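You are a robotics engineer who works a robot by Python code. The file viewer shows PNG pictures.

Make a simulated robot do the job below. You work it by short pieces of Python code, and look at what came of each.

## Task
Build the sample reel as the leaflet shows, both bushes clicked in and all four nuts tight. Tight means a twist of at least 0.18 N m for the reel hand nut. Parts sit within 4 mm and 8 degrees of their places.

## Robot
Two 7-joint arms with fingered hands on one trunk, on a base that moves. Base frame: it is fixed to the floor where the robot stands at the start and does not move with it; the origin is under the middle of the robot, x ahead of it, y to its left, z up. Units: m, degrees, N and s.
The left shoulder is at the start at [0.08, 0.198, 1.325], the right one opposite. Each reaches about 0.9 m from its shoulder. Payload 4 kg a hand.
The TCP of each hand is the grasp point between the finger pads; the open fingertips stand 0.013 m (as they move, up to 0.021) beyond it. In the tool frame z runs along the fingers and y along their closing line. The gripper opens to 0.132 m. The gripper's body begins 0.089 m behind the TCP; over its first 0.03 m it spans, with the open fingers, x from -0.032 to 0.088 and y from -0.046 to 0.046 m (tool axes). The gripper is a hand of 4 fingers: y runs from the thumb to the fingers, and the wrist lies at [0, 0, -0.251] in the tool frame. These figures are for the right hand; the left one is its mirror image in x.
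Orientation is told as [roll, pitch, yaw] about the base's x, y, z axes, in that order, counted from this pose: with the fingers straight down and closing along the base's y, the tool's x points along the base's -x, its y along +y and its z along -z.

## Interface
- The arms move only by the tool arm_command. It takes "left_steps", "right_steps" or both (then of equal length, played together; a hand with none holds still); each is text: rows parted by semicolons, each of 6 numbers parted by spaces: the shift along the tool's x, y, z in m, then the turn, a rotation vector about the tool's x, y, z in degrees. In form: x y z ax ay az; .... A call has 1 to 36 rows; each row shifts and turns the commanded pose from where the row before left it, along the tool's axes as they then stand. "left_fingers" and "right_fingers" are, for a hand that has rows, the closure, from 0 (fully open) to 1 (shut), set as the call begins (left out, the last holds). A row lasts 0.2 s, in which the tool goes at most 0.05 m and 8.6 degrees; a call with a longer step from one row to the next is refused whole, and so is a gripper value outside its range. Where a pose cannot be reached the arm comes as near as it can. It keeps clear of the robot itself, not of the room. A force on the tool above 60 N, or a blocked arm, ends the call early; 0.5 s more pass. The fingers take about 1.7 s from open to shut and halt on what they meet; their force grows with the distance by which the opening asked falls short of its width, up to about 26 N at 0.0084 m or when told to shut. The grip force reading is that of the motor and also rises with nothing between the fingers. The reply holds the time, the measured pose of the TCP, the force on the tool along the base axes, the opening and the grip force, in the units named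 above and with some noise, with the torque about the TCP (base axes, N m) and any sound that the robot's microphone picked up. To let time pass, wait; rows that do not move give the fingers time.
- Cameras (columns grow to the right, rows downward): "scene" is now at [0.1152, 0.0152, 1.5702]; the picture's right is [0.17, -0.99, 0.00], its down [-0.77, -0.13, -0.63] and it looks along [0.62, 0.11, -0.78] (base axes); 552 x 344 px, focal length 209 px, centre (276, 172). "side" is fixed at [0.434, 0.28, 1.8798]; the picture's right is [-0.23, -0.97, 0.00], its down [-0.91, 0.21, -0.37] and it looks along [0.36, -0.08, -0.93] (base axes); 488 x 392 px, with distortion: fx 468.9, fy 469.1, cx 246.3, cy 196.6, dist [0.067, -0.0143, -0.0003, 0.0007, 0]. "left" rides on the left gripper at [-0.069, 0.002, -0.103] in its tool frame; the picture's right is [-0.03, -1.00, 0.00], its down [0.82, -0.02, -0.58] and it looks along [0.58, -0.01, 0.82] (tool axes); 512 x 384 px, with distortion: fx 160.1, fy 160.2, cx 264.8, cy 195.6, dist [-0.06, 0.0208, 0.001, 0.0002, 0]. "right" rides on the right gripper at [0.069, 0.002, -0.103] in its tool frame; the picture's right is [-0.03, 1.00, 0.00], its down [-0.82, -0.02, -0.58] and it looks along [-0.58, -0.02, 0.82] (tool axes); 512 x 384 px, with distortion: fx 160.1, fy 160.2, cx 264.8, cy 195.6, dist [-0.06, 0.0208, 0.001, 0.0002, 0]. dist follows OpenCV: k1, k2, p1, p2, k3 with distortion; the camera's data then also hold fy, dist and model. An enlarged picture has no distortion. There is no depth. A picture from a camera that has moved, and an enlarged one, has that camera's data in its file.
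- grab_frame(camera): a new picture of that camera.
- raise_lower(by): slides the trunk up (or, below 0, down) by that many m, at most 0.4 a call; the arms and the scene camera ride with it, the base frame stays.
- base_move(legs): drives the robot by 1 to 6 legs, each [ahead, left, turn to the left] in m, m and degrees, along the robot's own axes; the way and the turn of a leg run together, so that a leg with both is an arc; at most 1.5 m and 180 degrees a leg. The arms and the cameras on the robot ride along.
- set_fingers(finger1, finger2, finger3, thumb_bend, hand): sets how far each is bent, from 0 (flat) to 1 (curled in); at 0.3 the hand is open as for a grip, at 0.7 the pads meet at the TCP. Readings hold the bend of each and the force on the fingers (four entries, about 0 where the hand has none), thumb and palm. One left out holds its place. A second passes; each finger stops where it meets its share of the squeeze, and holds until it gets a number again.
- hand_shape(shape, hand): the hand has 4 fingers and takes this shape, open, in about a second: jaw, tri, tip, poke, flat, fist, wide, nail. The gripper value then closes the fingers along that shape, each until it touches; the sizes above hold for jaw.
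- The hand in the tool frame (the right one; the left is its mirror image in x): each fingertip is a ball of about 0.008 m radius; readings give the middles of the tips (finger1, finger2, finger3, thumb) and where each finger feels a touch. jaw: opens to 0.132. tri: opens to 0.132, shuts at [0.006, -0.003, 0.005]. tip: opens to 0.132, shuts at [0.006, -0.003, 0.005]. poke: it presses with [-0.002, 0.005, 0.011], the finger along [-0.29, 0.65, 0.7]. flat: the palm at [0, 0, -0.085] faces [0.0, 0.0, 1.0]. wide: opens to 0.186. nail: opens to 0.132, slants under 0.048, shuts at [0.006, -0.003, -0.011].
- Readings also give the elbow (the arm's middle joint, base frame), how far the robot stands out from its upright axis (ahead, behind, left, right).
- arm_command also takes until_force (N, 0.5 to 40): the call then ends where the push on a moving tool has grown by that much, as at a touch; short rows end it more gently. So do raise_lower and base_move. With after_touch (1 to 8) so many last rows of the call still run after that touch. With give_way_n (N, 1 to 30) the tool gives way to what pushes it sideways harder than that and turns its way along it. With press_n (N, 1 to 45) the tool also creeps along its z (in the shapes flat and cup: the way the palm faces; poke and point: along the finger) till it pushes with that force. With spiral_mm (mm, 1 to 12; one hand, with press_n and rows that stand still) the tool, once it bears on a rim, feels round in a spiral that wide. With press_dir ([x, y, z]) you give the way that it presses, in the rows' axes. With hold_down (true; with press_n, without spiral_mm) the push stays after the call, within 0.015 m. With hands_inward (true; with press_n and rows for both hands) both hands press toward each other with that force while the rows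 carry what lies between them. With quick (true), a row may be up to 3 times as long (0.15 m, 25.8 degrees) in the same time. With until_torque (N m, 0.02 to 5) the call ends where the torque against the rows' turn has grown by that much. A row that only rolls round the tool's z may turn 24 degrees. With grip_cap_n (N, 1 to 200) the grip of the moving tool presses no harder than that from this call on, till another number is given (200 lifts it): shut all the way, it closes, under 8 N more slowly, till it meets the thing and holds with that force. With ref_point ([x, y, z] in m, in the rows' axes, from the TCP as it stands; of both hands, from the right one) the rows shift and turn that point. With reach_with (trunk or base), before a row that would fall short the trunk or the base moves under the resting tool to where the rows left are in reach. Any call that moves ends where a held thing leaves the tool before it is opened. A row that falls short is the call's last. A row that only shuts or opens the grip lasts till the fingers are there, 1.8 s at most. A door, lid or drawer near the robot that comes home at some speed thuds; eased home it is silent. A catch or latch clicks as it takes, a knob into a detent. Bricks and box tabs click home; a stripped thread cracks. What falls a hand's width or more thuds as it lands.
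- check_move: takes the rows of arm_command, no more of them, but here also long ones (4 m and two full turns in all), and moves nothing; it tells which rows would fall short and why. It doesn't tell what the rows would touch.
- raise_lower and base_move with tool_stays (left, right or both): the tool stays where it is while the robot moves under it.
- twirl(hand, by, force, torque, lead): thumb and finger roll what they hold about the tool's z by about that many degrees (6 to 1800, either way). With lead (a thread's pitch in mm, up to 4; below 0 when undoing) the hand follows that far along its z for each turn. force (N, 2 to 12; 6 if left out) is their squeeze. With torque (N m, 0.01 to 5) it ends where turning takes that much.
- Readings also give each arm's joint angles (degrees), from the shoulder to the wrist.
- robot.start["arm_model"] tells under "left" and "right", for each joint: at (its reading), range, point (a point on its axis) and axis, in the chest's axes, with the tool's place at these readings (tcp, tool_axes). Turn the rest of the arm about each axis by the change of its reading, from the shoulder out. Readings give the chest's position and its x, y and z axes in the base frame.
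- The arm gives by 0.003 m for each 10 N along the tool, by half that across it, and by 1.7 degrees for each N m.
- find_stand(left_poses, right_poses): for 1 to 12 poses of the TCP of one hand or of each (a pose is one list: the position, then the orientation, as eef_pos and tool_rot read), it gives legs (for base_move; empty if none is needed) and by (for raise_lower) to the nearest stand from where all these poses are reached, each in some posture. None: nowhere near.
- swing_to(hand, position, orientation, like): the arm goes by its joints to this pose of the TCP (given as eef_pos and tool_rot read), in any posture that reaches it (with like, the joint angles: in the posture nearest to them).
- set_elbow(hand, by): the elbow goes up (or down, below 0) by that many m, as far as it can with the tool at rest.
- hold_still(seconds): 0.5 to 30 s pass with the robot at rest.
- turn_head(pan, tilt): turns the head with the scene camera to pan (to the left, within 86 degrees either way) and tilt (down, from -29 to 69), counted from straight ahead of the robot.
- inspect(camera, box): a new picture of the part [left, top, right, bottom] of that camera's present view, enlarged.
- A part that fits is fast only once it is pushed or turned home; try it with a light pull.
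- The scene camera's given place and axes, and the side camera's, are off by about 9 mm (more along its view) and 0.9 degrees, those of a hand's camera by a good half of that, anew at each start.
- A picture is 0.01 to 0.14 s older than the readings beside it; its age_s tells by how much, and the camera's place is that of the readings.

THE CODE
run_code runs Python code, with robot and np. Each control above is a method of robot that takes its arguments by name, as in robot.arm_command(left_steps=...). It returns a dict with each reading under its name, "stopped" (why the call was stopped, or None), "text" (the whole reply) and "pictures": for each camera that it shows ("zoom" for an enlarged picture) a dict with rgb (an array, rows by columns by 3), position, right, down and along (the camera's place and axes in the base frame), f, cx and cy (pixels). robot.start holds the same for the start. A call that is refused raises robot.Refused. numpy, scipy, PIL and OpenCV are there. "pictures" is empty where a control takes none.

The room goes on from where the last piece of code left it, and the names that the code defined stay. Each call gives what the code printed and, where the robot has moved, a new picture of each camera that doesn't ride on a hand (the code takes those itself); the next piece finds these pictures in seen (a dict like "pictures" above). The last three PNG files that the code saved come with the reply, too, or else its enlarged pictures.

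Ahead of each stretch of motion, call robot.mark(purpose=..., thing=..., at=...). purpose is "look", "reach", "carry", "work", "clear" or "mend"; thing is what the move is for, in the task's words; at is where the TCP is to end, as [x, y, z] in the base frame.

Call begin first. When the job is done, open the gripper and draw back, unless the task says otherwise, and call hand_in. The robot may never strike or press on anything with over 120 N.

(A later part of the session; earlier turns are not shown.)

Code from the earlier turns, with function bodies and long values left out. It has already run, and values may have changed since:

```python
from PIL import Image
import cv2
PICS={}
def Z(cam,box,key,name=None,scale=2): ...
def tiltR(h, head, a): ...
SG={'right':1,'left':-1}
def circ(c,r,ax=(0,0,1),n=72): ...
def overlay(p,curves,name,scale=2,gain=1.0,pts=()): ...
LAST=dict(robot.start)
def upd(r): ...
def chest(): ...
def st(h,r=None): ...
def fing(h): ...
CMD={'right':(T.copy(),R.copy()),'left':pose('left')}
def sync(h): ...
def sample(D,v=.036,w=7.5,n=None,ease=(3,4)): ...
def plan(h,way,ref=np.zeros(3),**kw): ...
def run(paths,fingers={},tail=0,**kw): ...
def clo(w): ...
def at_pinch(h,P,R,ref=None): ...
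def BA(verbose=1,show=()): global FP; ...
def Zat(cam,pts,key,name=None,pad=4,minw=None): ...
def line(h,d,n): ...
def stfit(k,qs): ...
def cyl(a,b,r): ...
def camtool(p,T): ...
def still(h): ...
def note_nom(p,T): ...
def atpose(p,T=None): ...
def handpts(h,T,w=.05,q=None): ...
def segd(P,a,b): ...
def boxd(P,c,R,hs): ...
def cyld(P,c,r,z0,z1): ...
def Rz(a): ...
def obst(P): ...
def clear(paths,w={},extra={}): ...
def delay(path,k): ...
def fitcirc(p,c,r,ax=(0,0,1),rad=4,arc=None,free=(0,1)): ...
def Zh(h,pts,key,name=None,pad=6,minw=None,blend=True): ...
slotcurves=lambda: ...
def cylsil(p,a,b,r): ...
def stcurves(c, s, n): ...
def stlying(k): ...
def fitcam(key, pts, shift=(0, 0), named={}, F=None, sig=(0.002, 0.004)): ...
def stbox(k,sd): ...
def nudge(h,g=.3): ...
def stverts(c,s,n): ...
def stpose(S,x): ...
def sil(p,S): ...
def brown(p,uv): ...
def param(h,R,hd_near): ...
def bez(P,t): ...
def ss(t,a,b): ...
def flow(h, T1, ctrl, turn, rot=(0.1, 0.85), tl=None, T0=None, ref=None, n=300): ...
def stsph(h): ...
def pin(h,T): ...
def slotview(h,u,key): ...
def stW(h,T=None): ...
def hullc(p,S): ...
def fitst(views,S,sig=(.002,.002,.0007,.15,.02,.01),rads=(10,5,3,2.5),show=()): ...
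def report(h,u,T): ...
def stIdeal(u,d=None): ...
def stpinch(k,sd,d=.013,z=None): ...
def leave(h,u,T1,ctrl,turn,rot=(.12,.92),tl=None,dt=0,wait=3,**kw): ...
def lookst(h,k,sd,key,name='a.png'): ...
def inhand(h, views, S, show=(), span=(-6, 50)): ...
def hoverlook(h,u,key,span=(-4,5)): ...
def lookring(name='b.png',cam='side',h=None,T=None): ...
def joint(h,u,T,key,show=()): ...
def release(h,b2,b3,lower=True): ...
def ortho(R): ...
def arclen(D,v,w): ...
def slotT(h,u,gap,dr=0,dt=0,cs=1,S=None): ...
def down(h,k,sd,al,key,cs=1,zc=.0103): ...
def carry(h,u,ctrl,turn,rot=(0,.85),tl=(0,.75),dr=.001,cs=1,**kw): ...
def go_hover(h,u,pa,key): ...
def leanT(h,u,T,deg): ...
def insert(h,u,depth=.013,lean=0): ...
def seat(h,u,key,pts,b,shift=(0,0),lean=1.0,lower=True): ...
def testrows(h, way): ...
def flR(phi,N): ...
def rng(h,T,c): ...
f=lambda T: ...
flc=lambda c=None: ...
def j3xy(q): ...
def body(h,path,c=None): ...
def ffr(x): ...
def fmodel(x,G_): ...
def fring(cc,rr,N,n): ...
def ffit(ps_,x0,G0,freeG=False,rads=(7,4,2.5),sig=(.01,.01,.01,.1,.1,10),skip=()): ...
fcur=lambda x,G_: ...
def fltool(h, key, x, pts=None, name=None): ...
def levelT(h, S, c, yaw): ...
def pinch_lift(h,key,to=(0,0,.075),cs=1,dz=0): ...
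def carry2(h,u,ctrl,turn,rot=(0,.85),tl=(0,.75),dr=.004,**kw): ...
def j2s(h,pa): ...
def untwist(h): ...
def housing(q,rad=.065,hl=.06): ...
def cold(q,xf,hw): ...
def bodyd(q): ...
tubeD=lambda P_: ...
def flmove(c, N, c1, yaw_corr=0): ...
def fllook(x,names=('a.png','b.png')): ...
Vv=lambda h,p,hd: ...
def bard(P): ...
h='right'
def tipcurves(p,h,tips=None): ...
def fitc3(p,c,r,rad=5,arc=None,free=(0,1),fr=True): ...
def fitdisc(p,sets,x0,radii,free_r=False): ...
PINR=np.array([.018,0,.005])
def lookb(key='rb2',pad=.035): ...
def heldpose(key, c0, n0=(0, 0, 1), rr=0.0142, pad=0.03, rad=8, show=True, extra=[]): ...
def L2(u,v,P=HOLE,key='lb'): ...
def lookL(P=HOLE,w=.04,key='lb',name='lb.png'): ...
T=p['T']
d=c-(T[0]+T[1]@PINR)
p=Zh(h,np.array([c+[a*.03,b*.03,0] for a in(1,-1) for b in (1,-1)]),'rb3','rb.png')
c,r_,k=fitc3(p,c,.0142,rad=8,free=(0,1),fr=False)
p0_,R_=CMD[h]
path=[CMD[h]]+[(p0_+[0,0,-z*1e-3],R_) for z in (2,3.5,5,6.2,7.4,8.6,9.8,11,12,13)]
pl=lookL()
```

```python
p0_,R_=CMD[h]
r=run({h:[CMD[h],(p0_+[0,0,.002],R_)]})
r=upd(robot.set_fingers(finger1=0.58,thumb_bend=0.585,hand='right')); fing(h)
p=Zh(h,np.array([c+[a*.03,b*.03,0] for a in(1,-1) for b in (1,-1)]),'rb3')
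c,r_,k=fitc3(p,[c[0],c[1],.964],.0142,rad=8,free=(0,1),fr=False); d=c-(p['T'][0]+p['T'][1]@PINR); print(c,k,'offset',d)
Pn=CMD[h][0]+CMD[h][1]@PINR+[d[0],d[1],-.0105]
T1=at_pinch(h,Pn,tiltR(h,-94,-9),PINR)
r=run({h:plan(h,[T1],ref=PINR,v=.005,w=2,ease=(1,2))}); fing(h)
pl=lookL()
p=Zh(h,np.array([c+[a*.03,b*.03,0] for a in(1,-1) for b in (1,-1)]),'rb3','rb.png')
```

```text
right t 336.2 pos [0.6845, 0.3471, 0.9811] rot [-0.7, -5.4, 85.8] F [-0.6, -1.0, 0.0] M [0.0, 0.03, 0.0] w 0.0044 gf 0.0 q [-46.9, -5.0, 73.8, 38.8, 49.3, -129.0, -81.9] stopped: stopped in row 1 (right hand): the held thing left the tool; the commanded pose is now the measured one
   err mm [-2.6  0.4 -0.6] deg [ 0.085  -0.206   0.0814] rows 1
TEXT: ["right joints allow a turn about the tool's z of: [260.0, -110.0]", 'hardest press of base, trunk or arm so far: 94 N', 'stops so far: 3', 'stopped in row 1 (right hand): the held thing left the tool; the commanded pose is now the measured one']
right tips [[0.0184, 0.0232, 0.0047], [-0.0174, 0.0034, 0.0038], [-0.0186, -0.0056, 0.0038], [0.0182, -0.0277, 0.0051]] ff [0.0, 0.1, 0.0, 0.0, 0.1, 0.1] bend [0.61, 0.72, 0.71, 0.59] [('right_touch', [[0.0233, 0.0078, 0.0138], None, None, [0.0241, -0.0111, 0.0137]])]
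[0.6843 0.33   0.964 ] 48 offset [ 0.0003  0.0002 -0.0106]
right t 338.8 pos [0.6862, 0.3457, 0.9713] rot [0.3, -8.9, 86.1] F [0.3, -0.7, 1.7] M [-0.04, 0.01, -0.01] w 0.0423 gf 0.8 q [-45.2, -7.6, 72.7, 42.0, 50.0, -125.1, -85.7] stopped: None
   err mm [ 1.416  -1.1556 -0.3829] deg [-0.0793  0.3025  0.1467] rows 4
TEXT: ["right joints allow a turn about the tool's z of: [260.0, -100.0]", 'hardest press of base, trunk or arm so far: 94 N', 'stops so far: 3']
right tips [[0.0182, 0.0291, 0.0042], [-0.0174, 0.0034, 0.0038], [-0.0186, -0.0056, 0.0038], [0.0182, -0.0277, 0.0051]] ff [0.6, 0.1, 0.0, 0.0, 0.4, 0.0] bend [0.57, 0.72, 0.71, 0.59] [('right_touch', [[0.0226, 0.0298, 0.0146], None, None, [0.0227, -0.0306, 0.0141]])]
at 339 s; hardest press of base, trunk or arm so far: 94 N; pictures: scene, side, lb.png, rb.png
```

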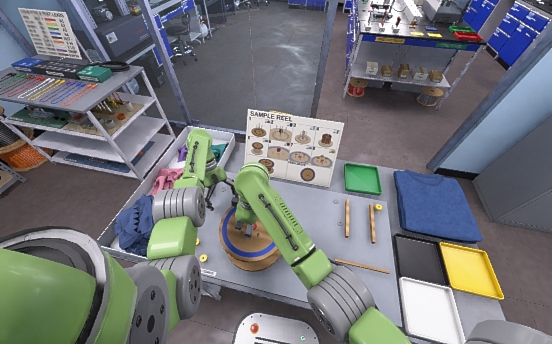

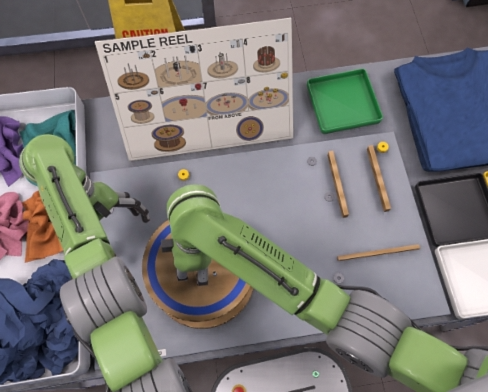

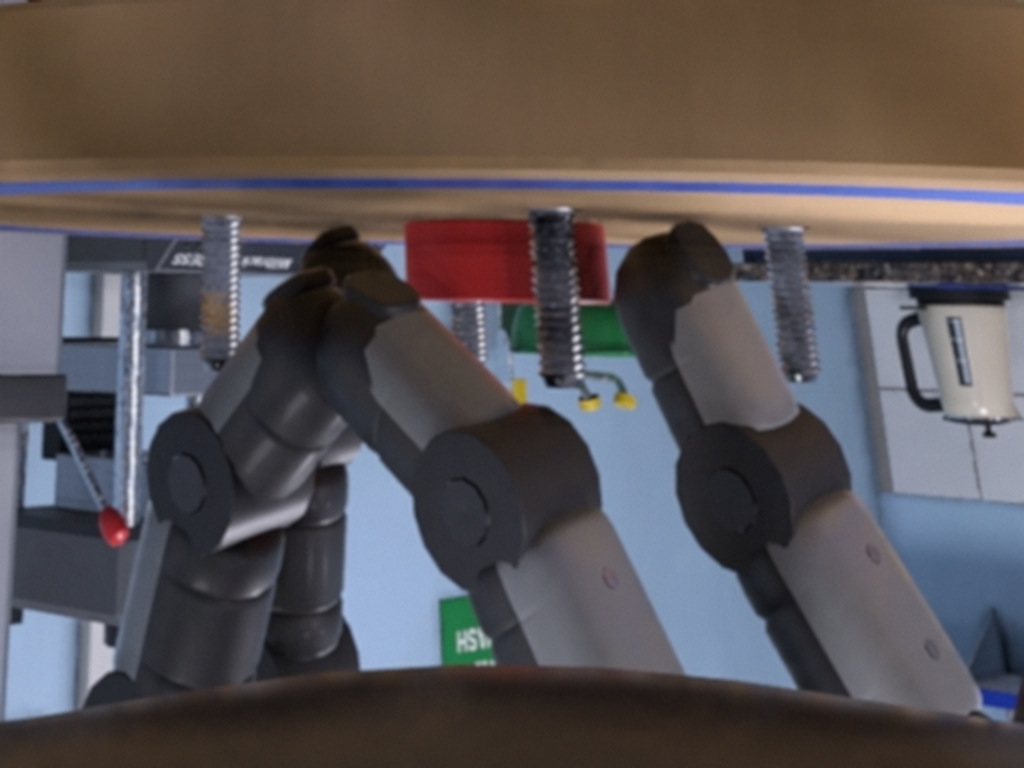

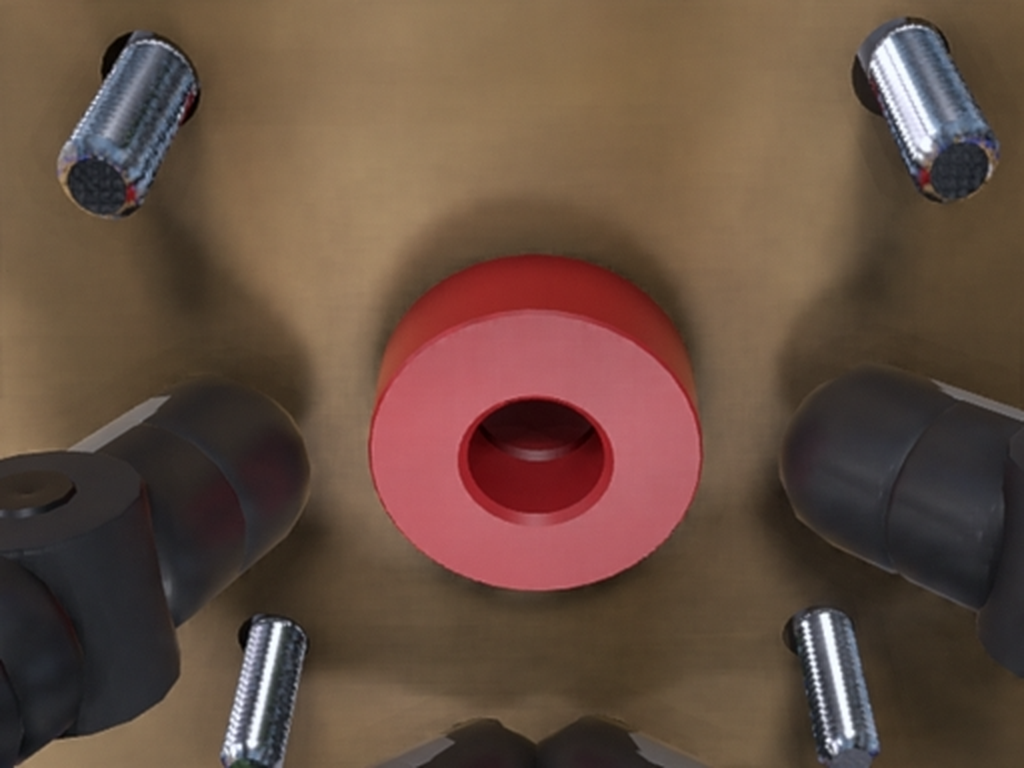

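```python
r=upd(robot.set_fingers(finger1=0.68,thumb_bend=0.68,hand='right')); fing(h)
r=upd(robot.hold_still(seconds=0.5)); fing(h); print('mean',LAST['right_mean force'])
p0_,R_=CMD[h]
r=run({h:[CMD[h]]+[(p0_+[0,0,z*1e-3],R_) for z in (.4,.8,1.1,1.4)]},tail=3); fing(h); print('mean',LAST['right_mean force'])
pl=lookL()
```

```text
right tips [[0.0179, 0.0245, 0.0077], [-0.0174, 0.0034, 0.0038], [-0.0186, -0.0056, 0.0038], [0.0175, -0.0225, 0.0079]] ff [6.3, 0.0, 0.0, 0.0, 0.2, 0.0] bend [0.6, 0.72, 0.71, 0.64] [('right_touch', [[0.0227, 0.0237, 0.0172], None, None, None])]
right tips [[0.0179, 0.0245, 0.0077], [-0.0174, 0.0034, 0.0038], [-0.0186, -0.0056, 0.0038], [0.0175, -0.0225, 0.0079]] ff [6.2, 0.0, 0.1, 0.0, 0.2, 0.0] bend [0.6, 0.72, 0.71, 0.64] [('right_touch', [[0.0233, 0.0239, 0.0174], None, None, None])]
mean [-2.26, -0.89, 5.69]
right t 342.1 pos [0.6859, 0.3461, 0.9748] rot [0.4, -8.8, 85.9] F [-1.5, -1.7, 4.2] M [-0.08, 0.14, -0.01] w 0.0313 gf 1.5 q [-45.3, -7.3, 73.0, 41.6, 50.3, -125.5, -85.3] stopped: None
   err mm [ 1.116  -0.7556  1.7171] deg [-0.1716  0.4083 -0.0381] rows 7
TEXT: ["right joints allow a turn about the tool's z of: [260.0, -100.0]", 'hardest press of base, trunk or arm so far: 94 N', 'stops so far: 3']
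right tips [[0.0179, 0.0245, 0.0077], [-0.0174, 0.0034, 0.0038], [-0.0186, -0.0056, 0.0038], [0.0175, -0.0225, 0.0079]] ff [3.8, 0.0, 0.0, 0.0, 0.0, 0.0] bend [0.6, 0.72, 0.71, 0.64] [('right_touch', [[0.0228, 0.0239, 0.0171], None, None, None])]
mean [-1.31, -0.91, 4.07]
at 342 s; hardest press of base, trunk or arm so far: 94 N; pictures: scene, side, lb.png
```

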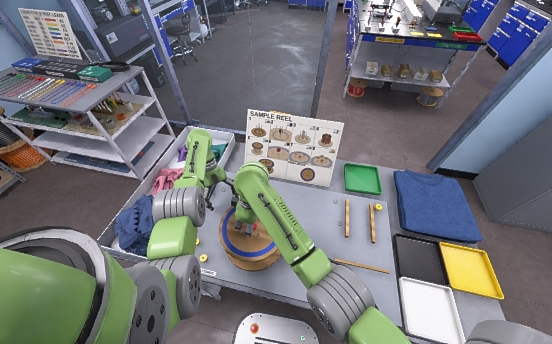

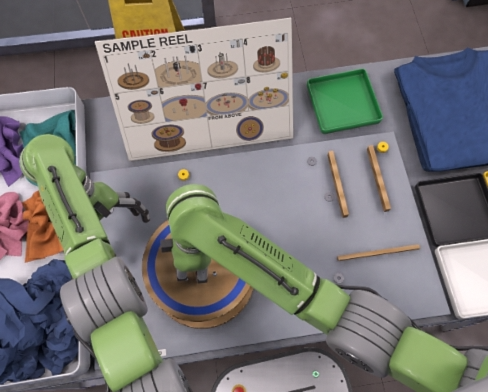

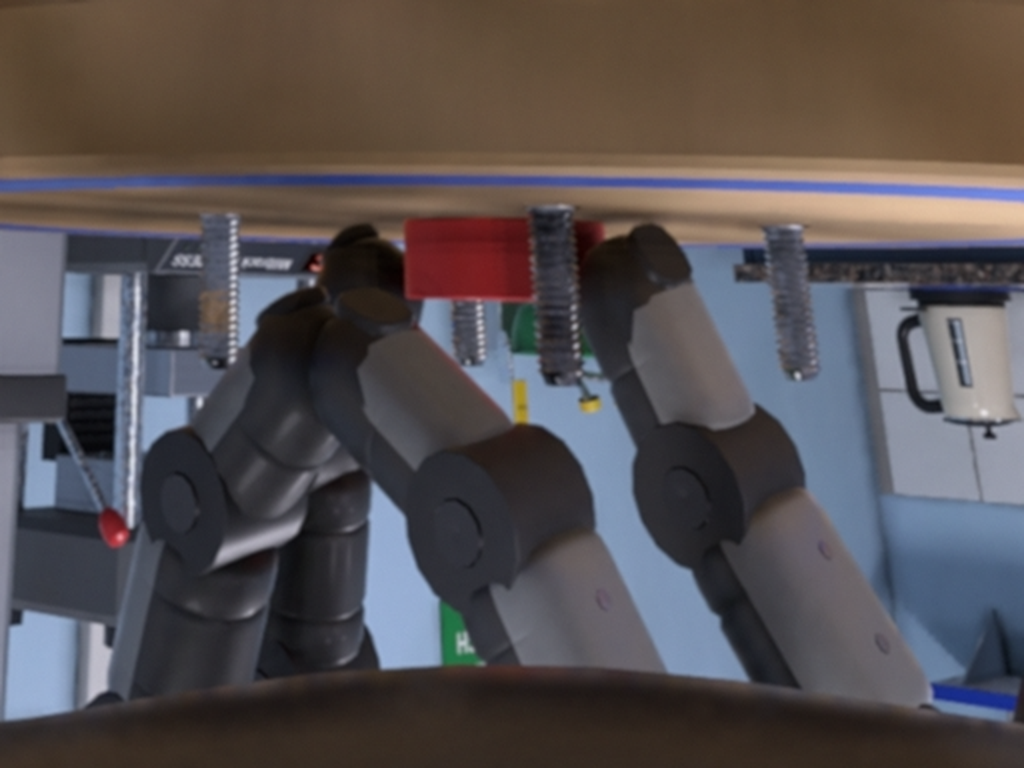

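```python
p0_,R_=CMD[h]
r=run({h:[CMD[h],(p0_+[0,0,-.0005],R_)]},{h:1.0},tail=5,grip_cap_n=9); fing(h); print('mean',LAST['right_mean force'])
pl=lookL()
```

```text
right t 343.4 pos [0.6862, 0.346, 0.9729] rot [0.3, -8.8, 86.0] F [0.5, 0.3, 2.1] M [-0.05, 0.05, -0.01] w 0.0091 gf 9.4 q [-45.2, -7.4, 72.8, 41.8, 50.1, -125.2, -85.6] stopped: None
   err mm [ 1.416  -0.8556  0.3171] deg [-0.1788  0.3096  0.0464] rows 6
TEXT: ["right joints allow a turn about the tool's z of: [260.0, -100.0]", 'hardest press of base, trunk or arm so far: 94 N', 'stops so far: 3']
right tips [[0.0183, 0.02, 0.0053], [-0.0178, 0.0048, 0.0049], [-0.0179, -0.0062, 0.0053], [0.0187, -0.0175, 0.006]] ff [14.0, 0.0, 0.1, 0.1, 12.8, 0.1] bend [0.63, 0.71, 0.71, 0.65] [('right_touch', [[0.0194, 0.0151, 0.0081], None, None, [0.0178, -0.0126, 0.0067]])]
mean [0.27, 0.06, 2.35]
at 343 s; hardest press of base, trunk or arm so far: 94 N; pictures: scene, side, lb.png
```

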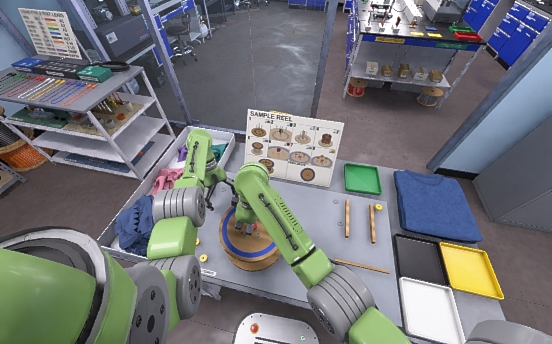

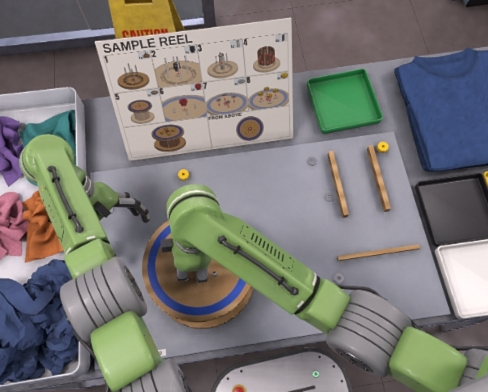

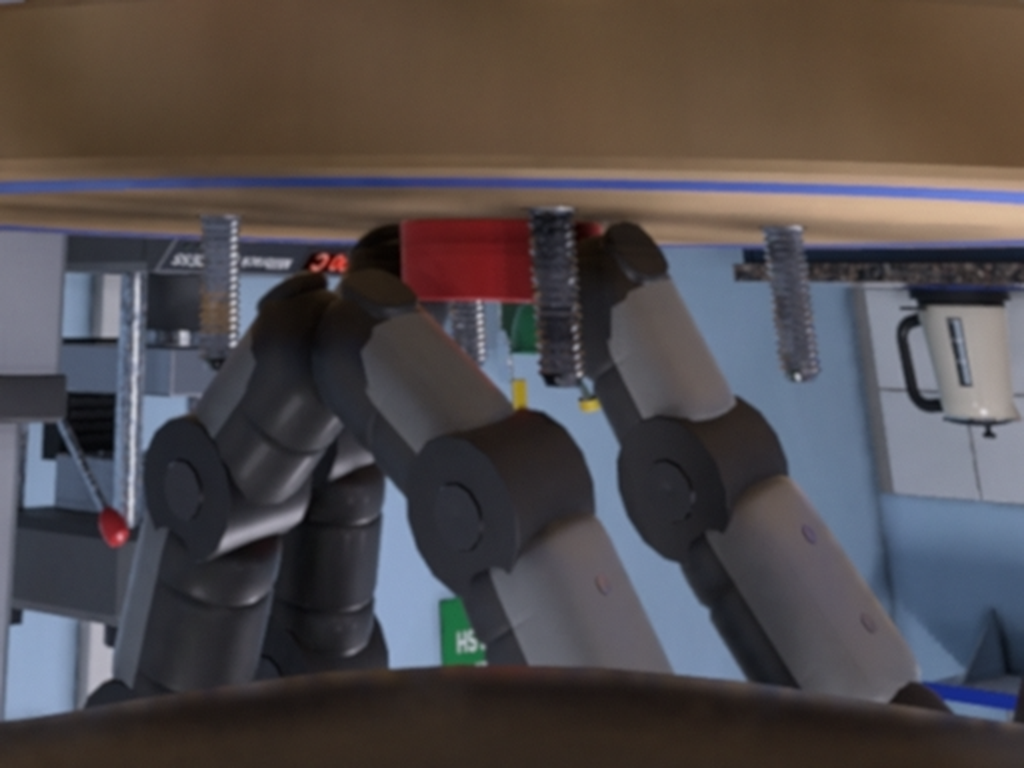

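```python
p0_,R_=CMD[h]
r=run({h:[CMD[h]]+[(p0_+[0,0,z*1e-3],R_) for z in (.6,1.2,1.7,2.1)]},tail=3); fing(h); print('mean',LAST['right_mean force'])
pl=lookL()
```

```text
right t 344.9 pos [0.6858, 0.3456, 0.9734] rot [0.2, -8.9, 86.0] F [0.1, 0.3, -3.2] M [0.05, 0.04, 0.0] w 0.0091 gf 9.4 q [-45.2, -7.8, 73.1, 42.1, 50.1, -125.3, -85.5] stopped: None
   err mm [ 1.016  -1.2556 -1.2829] deg [-0.086   0.2041  0.0311] rows 7
TEXT: ["right joints allow a turn about the tool's z of: [260.0, -100.0]", 'hardest press of base, trunk or arm so far: 94 N', 'stops so far: 3']
right tips [[0.0183, 0.02, 0.0053], [-0.0178, 0.0048, 0.0049], [-0.0179, -0.0062, 0.0053], [0.0187, -0.0175, 0.006]] ff [11.3, 0.0, 0.1, 0.1, 11.9, 0.1] bend [0.63, 0.71, 0.71, 0.65] [('right_touch', [[0.018, 0.014, 0.0059], None, None, [0.0186, -0.0126, 0.0065]])]
mean [0.45, -0.16, -2.83]
at 345 s; hardest press of base, trunk or arm so far: 94 N; pictures: scene, side, lb.png
```

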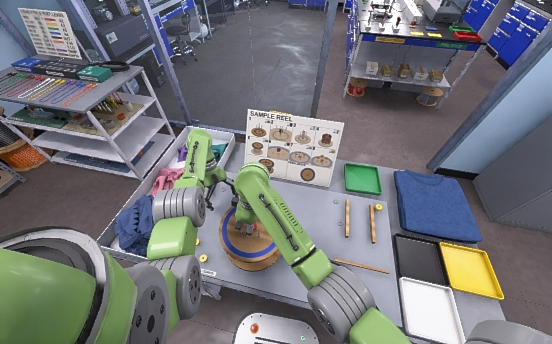

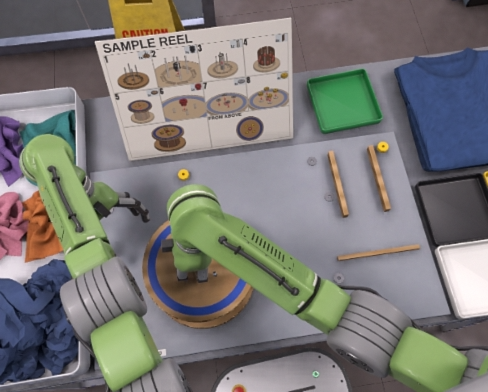

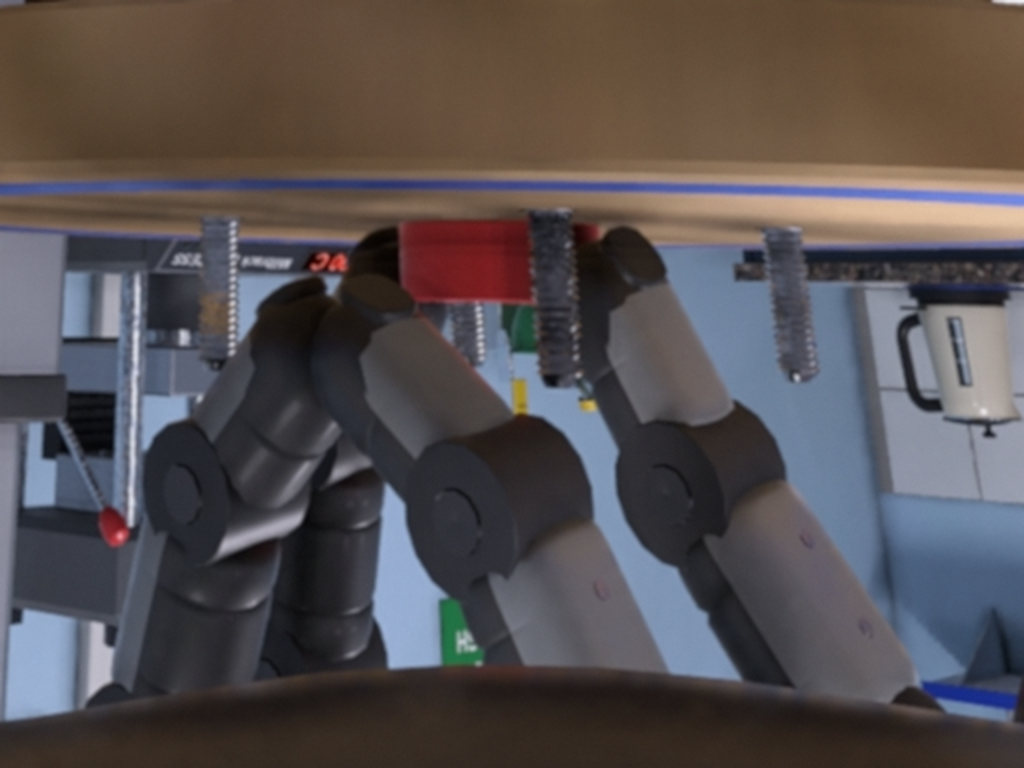

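```python
robot.mark(purpose='clear',thing='red bush',at=list(CMD[h][0]+[.01,-.02,.05]))
r=upd(robot.set_fingers(finger1=0.58,thumb_bend=0.585,hand='right')); st(h); fing(h)
p=Zh(h,np.array([c+[a*.03,b*.03,0] for a in(1,-1) for b in (1,-1)]),'rb3','rb.png')
ff=LAST['right_finger forces']; tp=np.array(LAST['right_fingertips'])
if tp[0,1]>.023 and tp[3,1]<-.023:
    p0_,R_=CMD[h]
    r=run({h:[CMD[h]]+[(p0_+d,R_) for d in ([0,0,.005],[0,0,.016],[.002,-.003,.031],[.007,-.011,.044],[.011,-.018,.05])]})
    r=upd(robot.hand_shape(shape='nail',hand='right')); st(h); fing(h)
    lookL()
```

```text
right t 346.1 pos [0.6848, 0.3466, 0.9742] rot [0.2, -8.8, 86.0] F [-0.3, 0.1, 0.1] M [0.02, 0.01, 0.03] w 0.0418 gf 0.1 q [-45.3, -7.7, 73.2, 42.0, 50.2, -125.4, -85.4] stopped: None
right tips [[0.0186, 0.0286, 0.0066], [-0.0178, 0.0048, 0.0049], [-0.0179, -0.0062, 0.0053], [0.017, -0.0286, 0.0056]] ff [0.0, 0.0, 0.1, 0.0, 0.0, 0.0] bend [0.57, 0.71, 0.71, 0.58] [('right_touch', [[0.018, 0.014, 0.0059], None, None, [0.0186, -0.0126, 0.0065]])]
right t 347.6 pos [0.6972, 0.328, 1.0254] rot [0.3, -8.9, 86.0] F [-0.6, 0.0, 0.2] M [0.0, 0.01, 0.03] w 0.0416 gf 0.2 q [-42.6, -8.1, 81.7, 39.0, 56.6, -134.4, -81.5] stopped: None
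   err mm [ 1.416  -0.8556  0.7171] deg [-0.0791  0.3026  0.0467] rows 5
TEXT: ["right joints allow a turn about the tool's z of: [260.0, -110.0]", 'hardest press of base, trunk or arm so far: 94 N', 'stops so far: 3']
right t 348.5 pos [0.6962, 0.3293, 1.0239] rot [0.2, -8.8, 86.0] F [0.0, 0.0, -0.6] M [-0.04, -0.04, 0.0] w 0.1219 gf 0.0 q [-42.6, -8.1, 81.6, 39.0, 56.5, -134.4, -81.5] stopped: None
right tips [[0.0185, 0.0724, 0.006], [-0.0179, 0.0689, 0.0077], [-0.0182, -0.0674, 0.008], [0.0178, -0.0721, 0.0062]] ff [0.0, 0.1, 0.0, 0.0, 0.0, 0.1] bend [0.31, 0.33, 0.34, 0.33] [('right_touch', [[0.018, 0.014, 0.0059], None, None, [0.0186, -0.0126, 0.0065]])]
at 349 s; hardest press of base, trunk or arm so far: 94 N; pictures: scene, side, rb.png, lb.png
```

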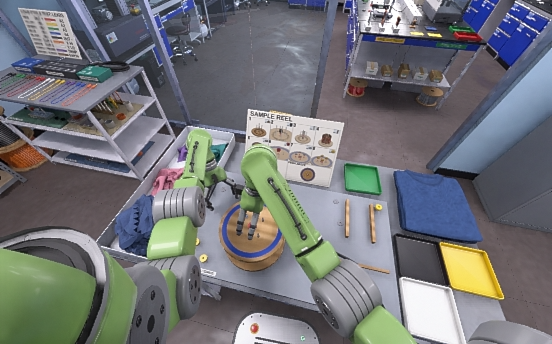

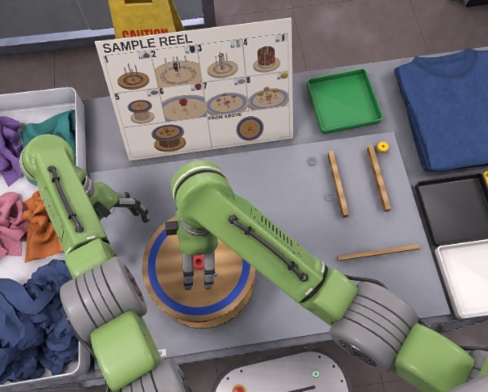

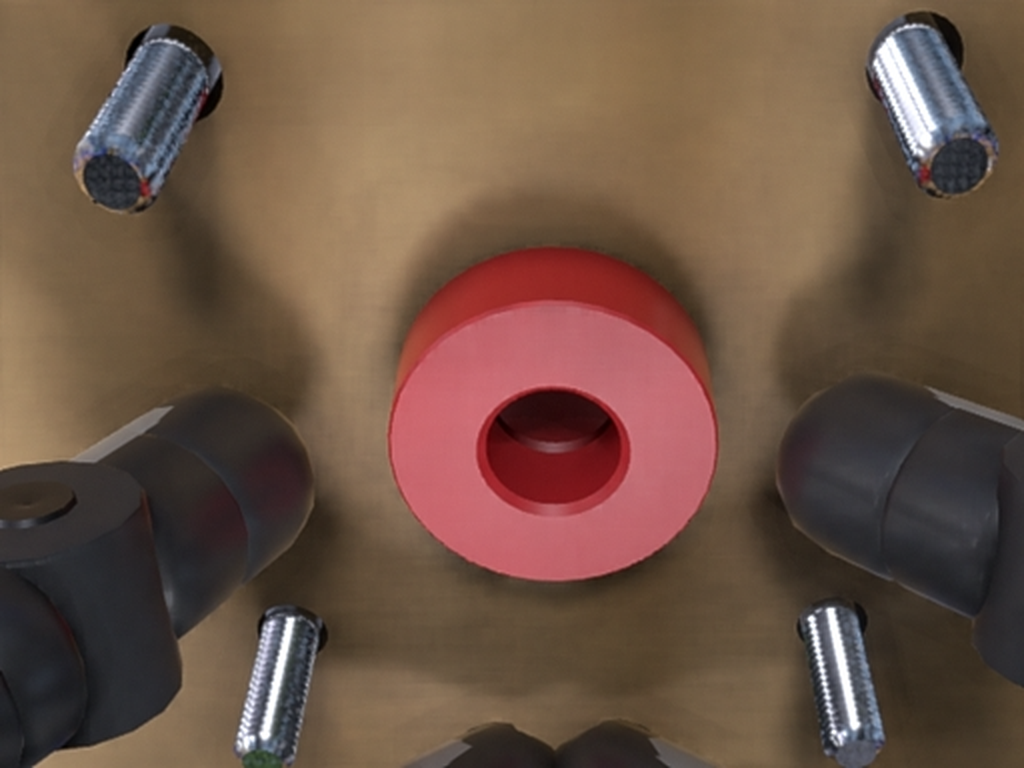

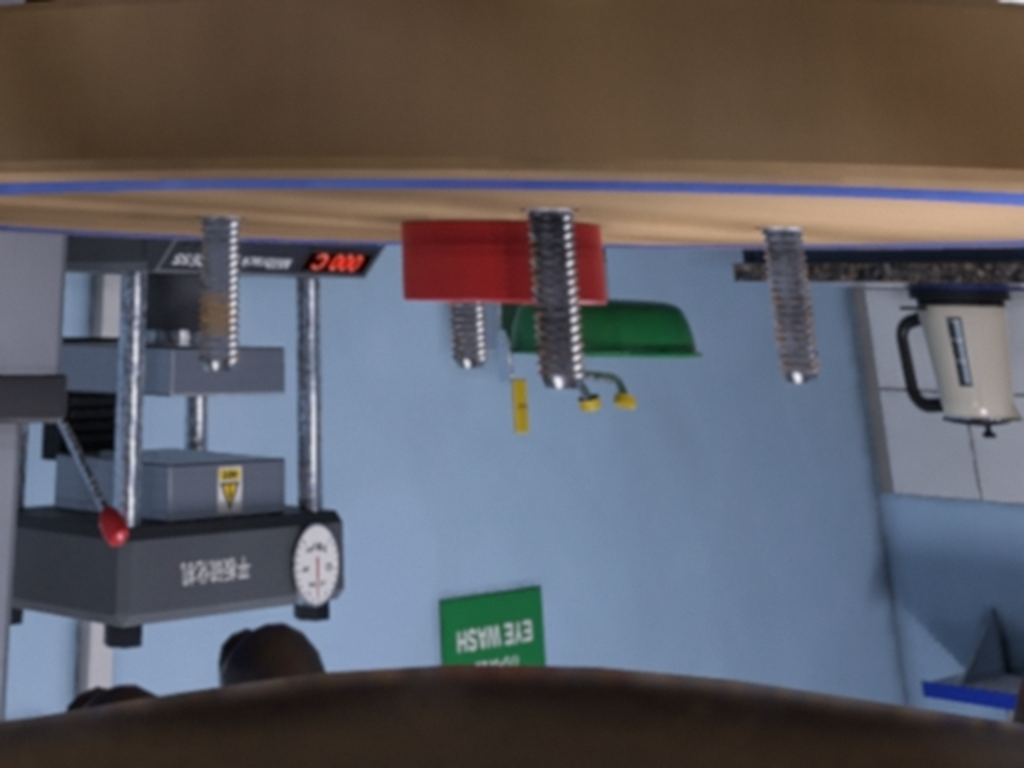

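```python
Z('side',[200,68,296,118],'lf','lf.png')
N1=np.array([0.9368,0.3311,0.84])
Zh('left',np.array([N1+[a*.02,b*.02,dz] for a in(1,-1) for b in (1,-1) for dz in(-.01,.01)]),'n1l','n1l.png')
W={'w1':np.array([0.8895,0.5212,.8345]),'w2':np.array([0.9082,0.0137,.8345]),'w3':np.array([0.8071,-0.0015,.8345]),'w4':np.array([0.613,0.0338,.8345])}
for k in ('w2','w3','w4'):
    ps=Zat('side',np.array([W[k]+[a*.04,b*.04,0] for a in(1,-1) for b in (1,-1)]),'ws')
    print(k,fitc3(ps,W[k],.0119,rad=6))
for H in (-94,-104,-114,-130): print(H,[rng(h,at_pinch(h,W[k]+[0,0,.005],tiltR(h,H,0),PINR),chest()) for k in ('w2','w3','w4')])
```

```text
w2 (array([0.908 , 0.0138, 0.8345]), np.float64(0.011641172759028656), 56)
w3 (array([ 0.8072, -0.0017,  0.8345]), np.float64(0.011710293995746152), 72)
w4 (array([0.6138, 0.0353, 0.8345]), np.float64(0.013957606497651556), 10)
-94 ['j1=-4 j2[29,46] m36 d0.610', 'j1=-3 j2[-9,20] m41 d0.521', 'j1=-14 j2[-63,-4] m48 d0.375']
-104 ['j1=-4 j2[30,50] m46 d0.613', 'j1=-3 j2[-8,21] m48 d0.524', 'j1=-14 j2[-63,-9] m54 d0.377']
-114 ['j1=-4 j2[32,44] m54 d0.615', 'j1=-3 j2[-6,24] m54 d0.526', 'j1=-13 j2[-63,-8] m61 d0.379']
-130 ['j1=-4 j2[33,52] m65 d0.619', 'j1=-3 j2[-6,27] m65 d0.530', 'j1=-12 j2[-63,-12] m63 d0.381']
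at 349 s; hardest press of base, trunk or arm so far: 94 N; pictures: lf.png, n1l.png
```

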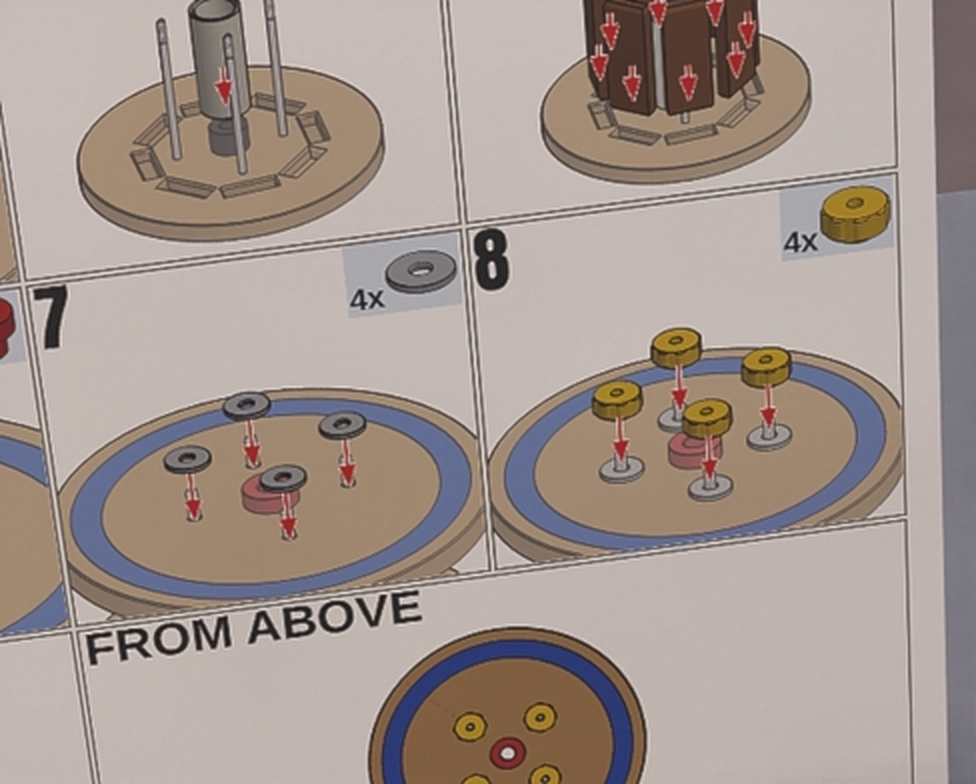

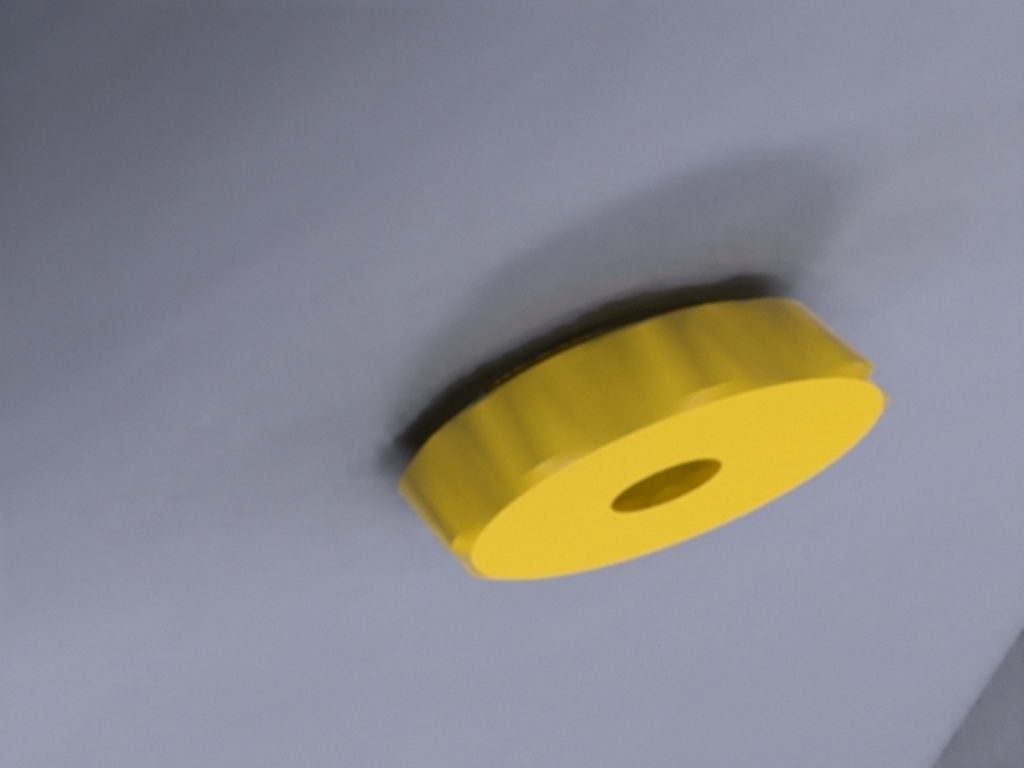

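```python
W['w2']=np.array([.908,.0138,.8345]); W['w3']=np.array([.8072,-.0017,.8345])
Pw=W['w2']+[0,0,.022]; T1=at_pinch(h,Pw,tiltR(h,-100,0),PINR); cur=CMD[h][0]+CMD[h][1]@PINR
D=flow(h,T1,[cur+[.07,-.12,.02],Pw+[-.02,.03,.13]],-6,rot=(.1,.8),ref=PINR)
path=sample(D,v=.04,ease=(3,5))
print(len(path),testrows(h,path)); body(h,path[::2]); clear({h:path},{h:.06})
```

```text
16 every row is in reach
right upper arm margin mm: likely [ 72.  72.  59.  77. 103. 141. 165. 178.] worst [ 71.  68.  58.  69.  98. 133. 161. 175.]
right wrist range [  29. -139. -137.] [ 60. -95. -81.] end [  -4.   29.   43.    8.   29.  -95. -137.]
clear mm {('r', 'board'): (15, 15, 0), ('r', 'rods'): (35, 1, 0), ('r', 'leaf'): (39, 15, 22)} rows 15
at 349 s; hardest press of base, trunk or arm so far: 94 N; pictures: scene, side
```

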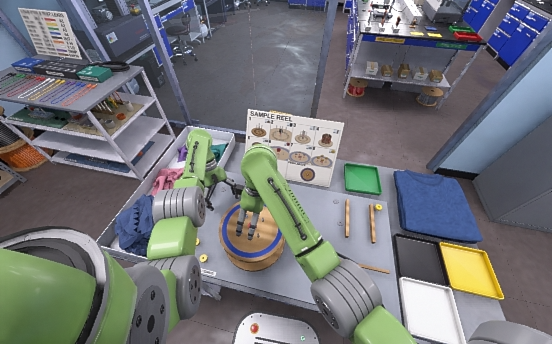

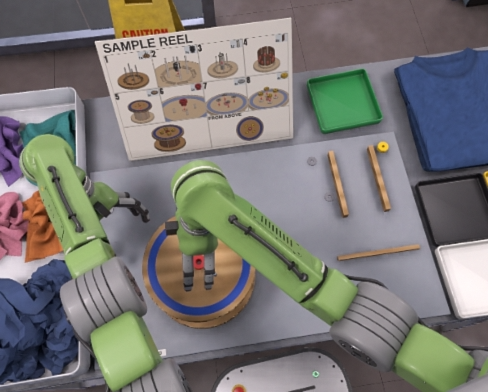

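```python
robot.mark(purpose='reach',thing='washer',at=list(T1[0]-[0,0,.018]))
r=run({h:path},{h:clo(.034)},grip_cap_n=5); fing(h)
def lookw(c0,key='wv',pad=.035,rr=.0117,fr=True,name='rb.png',rad=9):
    p=Zh(h,np.array([c0+[a*pad,b*pad,dz] for a in(1,-1) for b in (1,-1) for dz in (0,.02)]),key)
    c,r_,k=fitc3(p,c0,rr,rad=rad,fr=fr); tp=np.array(LAST[h+'_fingertips']); mid=(tp[0]+tp[3])/2
    T=p['T']; pin_=np.array([.018*SG[h],0,mid[2]]); d=c-(T[0]+T[1]@pin_)
    print('c',c,'r',round(r_,5),k,'mid',mid,'world offset',d,'tool',T[1].T@d)
    overlay(p,tipcurves(p,h)+[circ(c,r_)],name,gain=1.1); return p,c,d
print(SG)
p,c,d=lookw(W['w2'])
```

```text
right t 352.2 pos [0.9132, 0.0309, 0.8619] rot [0.1, 0.0, 80.3] F [-0.3, -0.5, -0.2] M [0.0, -0.02, -0.01] w 0.0337 gf 0.0 q [-4.5, 28.7, 29.3, 29.5, 33.5, -105.8, -132.5] stopped: None
   err mm [ 2.0743 -0.6265  0.4   ] deg [0.0171 0.0985 0.3   ] rows 15
TEXT: ["right joints allow a turn about the tool's z of: [310.0, -40.0]", 'hardest press of base, trunk or arm so far: 94 N', 'stops so far: 3']
right tips [[0.0175, 0.0251, -0.0106], [-0.0176, 0.0246, -0.0117], [-0.0179, -0.0245, -0.0113], [0.0179, -0.0245, -0.011]] ff [0.0, 0.0, 0.0, 0.0, 0.0, 0.0] bend [0.64, 0.64, 0.65, 0.49] [('right_touch', [[0.018, 0.014, 0.0059], None, None, [0.0186, -0.0126, 0.0065]])]
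{'right': 1, 'left': -1}
c [0.9081 0.0149 0.8345] r 0.01179 72 mid [ 0.0177  0.0003 -0.0108] world offset [-0.0013  0.0011 -0.0386] tool [-0.0008  0.0014  0.0386]
at 352 s; hardest press of base, trunk or arm so far: 94 N; pictures: scene, side, rb.png
```

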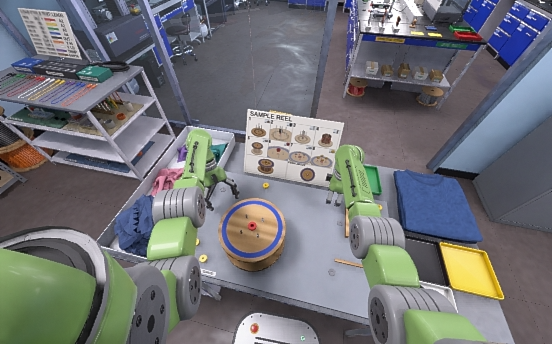

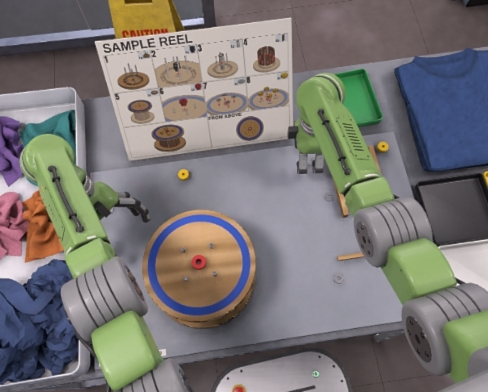

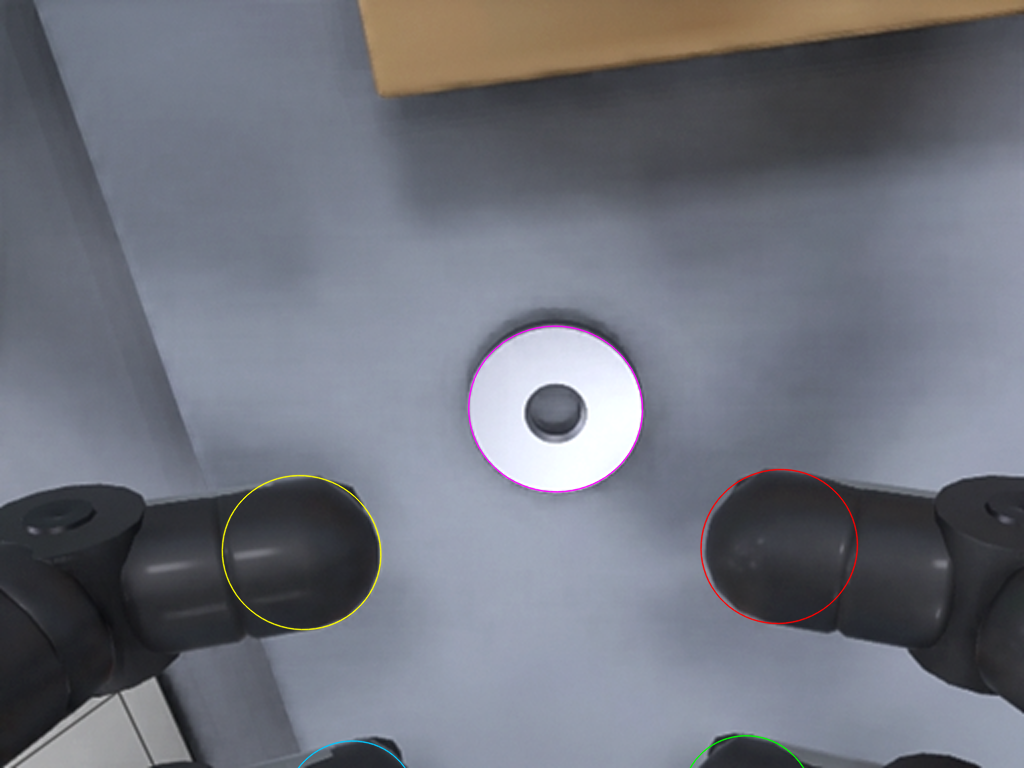

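```python
W['w2']=c.copy()
path=plan(h,[(CMD[h][0]+[d[0],d[1],d[2]+.0105],CMD[h][1])],v=.012,ease=(1,2))
r=run({h:path})
p,c,d=lookw(W['w2'],name='rb0.png')
```

```text
right t 353.7 pos [0.9104, 0.0316, 0.8329] rot [0.2, 0.1, 79.9] F [-0.3, -0.1, -0.2] M [0.01, -0.01, 0.02] w 0.0337 gf 0.0 q [-4.7, 31.5, 23.6, 27.7, 30.6, -99.7, -134.7] stopped: None
   err mm [ 0.5423 -1.0138 -0.5348] deg [-0.0636  0.2144 -0.1002] rows 4
TEXT: ["right joints allow a turn about the tool's z of: [310.0, -40.0]", 'hardest press of base, trunk or arm so far: 94 N', 'stops so far: 3']
c [0.9081 0.0141 0.8345] r 0.01178 65 mid [ 0.0177  0.0003 -0.0108] world offset [ 0.0008 -0.0005 -0.0097] tool [ 0.0003 -0.0009  0.0097]
at 354 s; hardest press of base, trunk or arm so far: 94 N; pictures: scene, side, rb0.png
```

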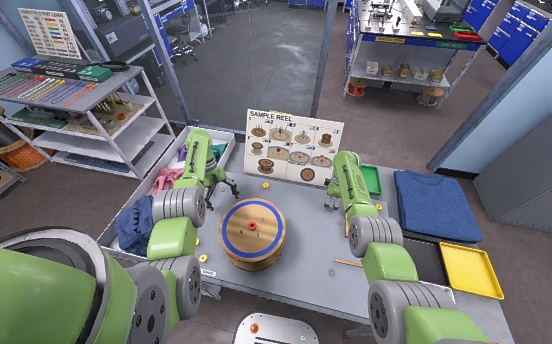

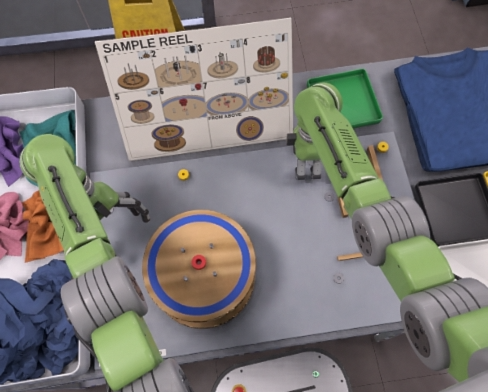

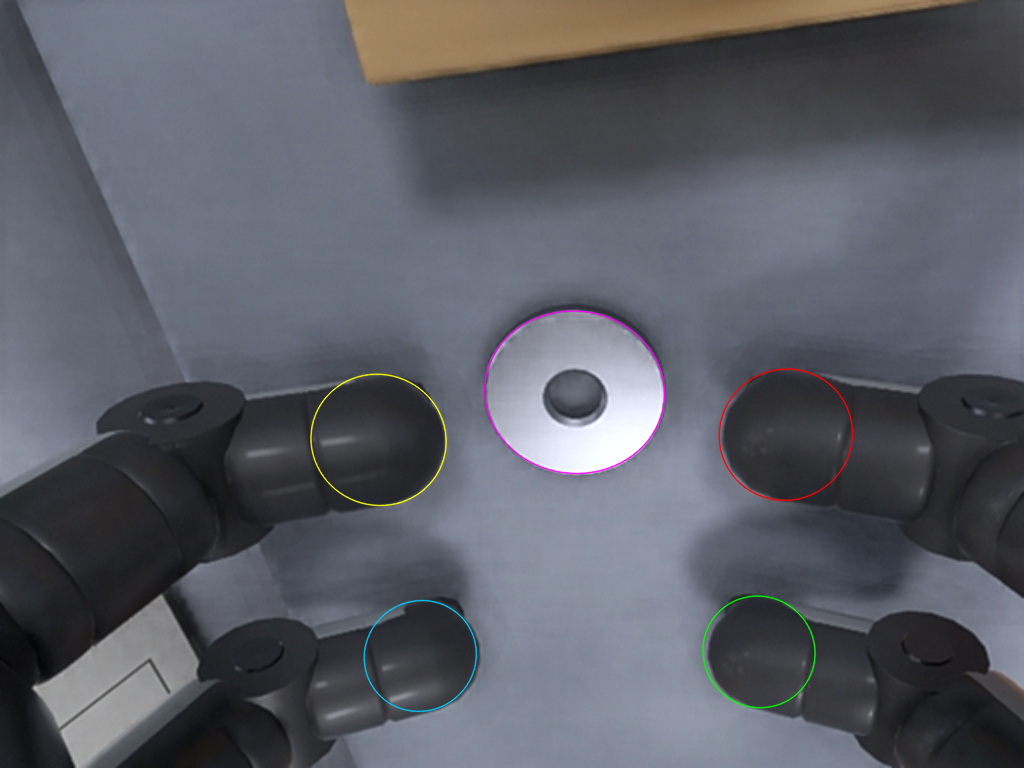

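```python
p0_,R_=CMD[h]
r=run({h:[CMD[h],(p0_+[.0007,-.0003,-.001],R_)]},tail=4,press_n=3); fing(h)
if LAST['right_contact_force'][2]>1 or max(LAST['right_finger forces'])>.5:
    r=run({h:[CMD[h]]*2},{h:1.0},tail=4,press_n=3,grip_cap_n=5); fing(h)
p,c,d=lookw(W['w2'])
```

```text
right t 355.1 pos [0.9115, 0.0316, 0.8289] rot [0.0, 0.0, 80.0] F [-0.1, -0.6, 4.7] M [0.03, 0.02, 0.03] w 0.0337 gf 0.0 q [-4.6, 32.5, 22.2, 27.2, 30.0, -98.2, -135.4] stopped: None
   err mm [ 0.9423 -0.7138 -3.5348] deg [ 0. -0. -0.] rows 5
TEXT: ["right joints allow a turn about the tool's z of: [310.0, -30.0]", 'hardest press of base, trunk or arm so far: 94 N', 'stops so far: 3']
right tips [[0.0175, 0.0251, -0.0106], [-0.0176, 0.0246, -0.0117], [-0.018, -0.0237, -0.011], [0.0179, -0.0245, -0.011]] ff [0.8, 1.6, 1.2, 0.0, 0.4, 0.1] bend [0.64, 0.64, 0.65, 0.49] [('right_touch', [[0.018, 0.0204, -0.0032], [-0.0192, 0.0203, -0.003], [-0.0186, -0.0198, -0.0026], [0.018, -0.0251, -0.0024]])]
right t 356.6 pos [0.9116, 0.0315, 0.8288] rot [0.1, 0.1, 80.0] F [-0.8, -0.5, 4.8] M [0.03, 0.02, -0.04] w 0.0112 gf 3.0 q [-4.7, 32.8, 21.9, 27.0, 29.9, -98.2, -135.4] stopped: None
   err mm [ 0.1 -0.1 -0.1] deg [-0.0811  0.1158 -0.0001] rows 5
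TEXT: ["right joints allow a turn about the tool's z of: [310.0, -30.0]", 'hardest press of base, trunk or arm so far: 94 N', 'stops so far: 3']
right tips [[0.0174, 0.0163, -0.0121], [-0.018, 0.0069, -0.01], [-0.0181, -0.007, -0.0108], [0.0185, -0.0191, -0.0104]] ff [2.0, 1.8, 1.8, 0.0, 0.6, 0.1] bend [0.71, 0.75, 0.75, 0.52] [('right_touch', [[0.0179, 0.0111, -0.005], [-0.0175, 0.0054, -0.0049], [-0.0178, -0.005, -0.006], [0.0193, -0.0151, -0.0051]])]
c [0.9099 0.0136 0.8345] r 0.01186 52 mid [ 0.018  -0.0014 -0.0112] world offset [ 0.0011 -0.0004 -0.0061] tool [ 0.0002 -0.0012  0.0061]
at 357 s; hardest press of base, trunk or arm so far: 94 N; pictures: scene, side, rb.png
```

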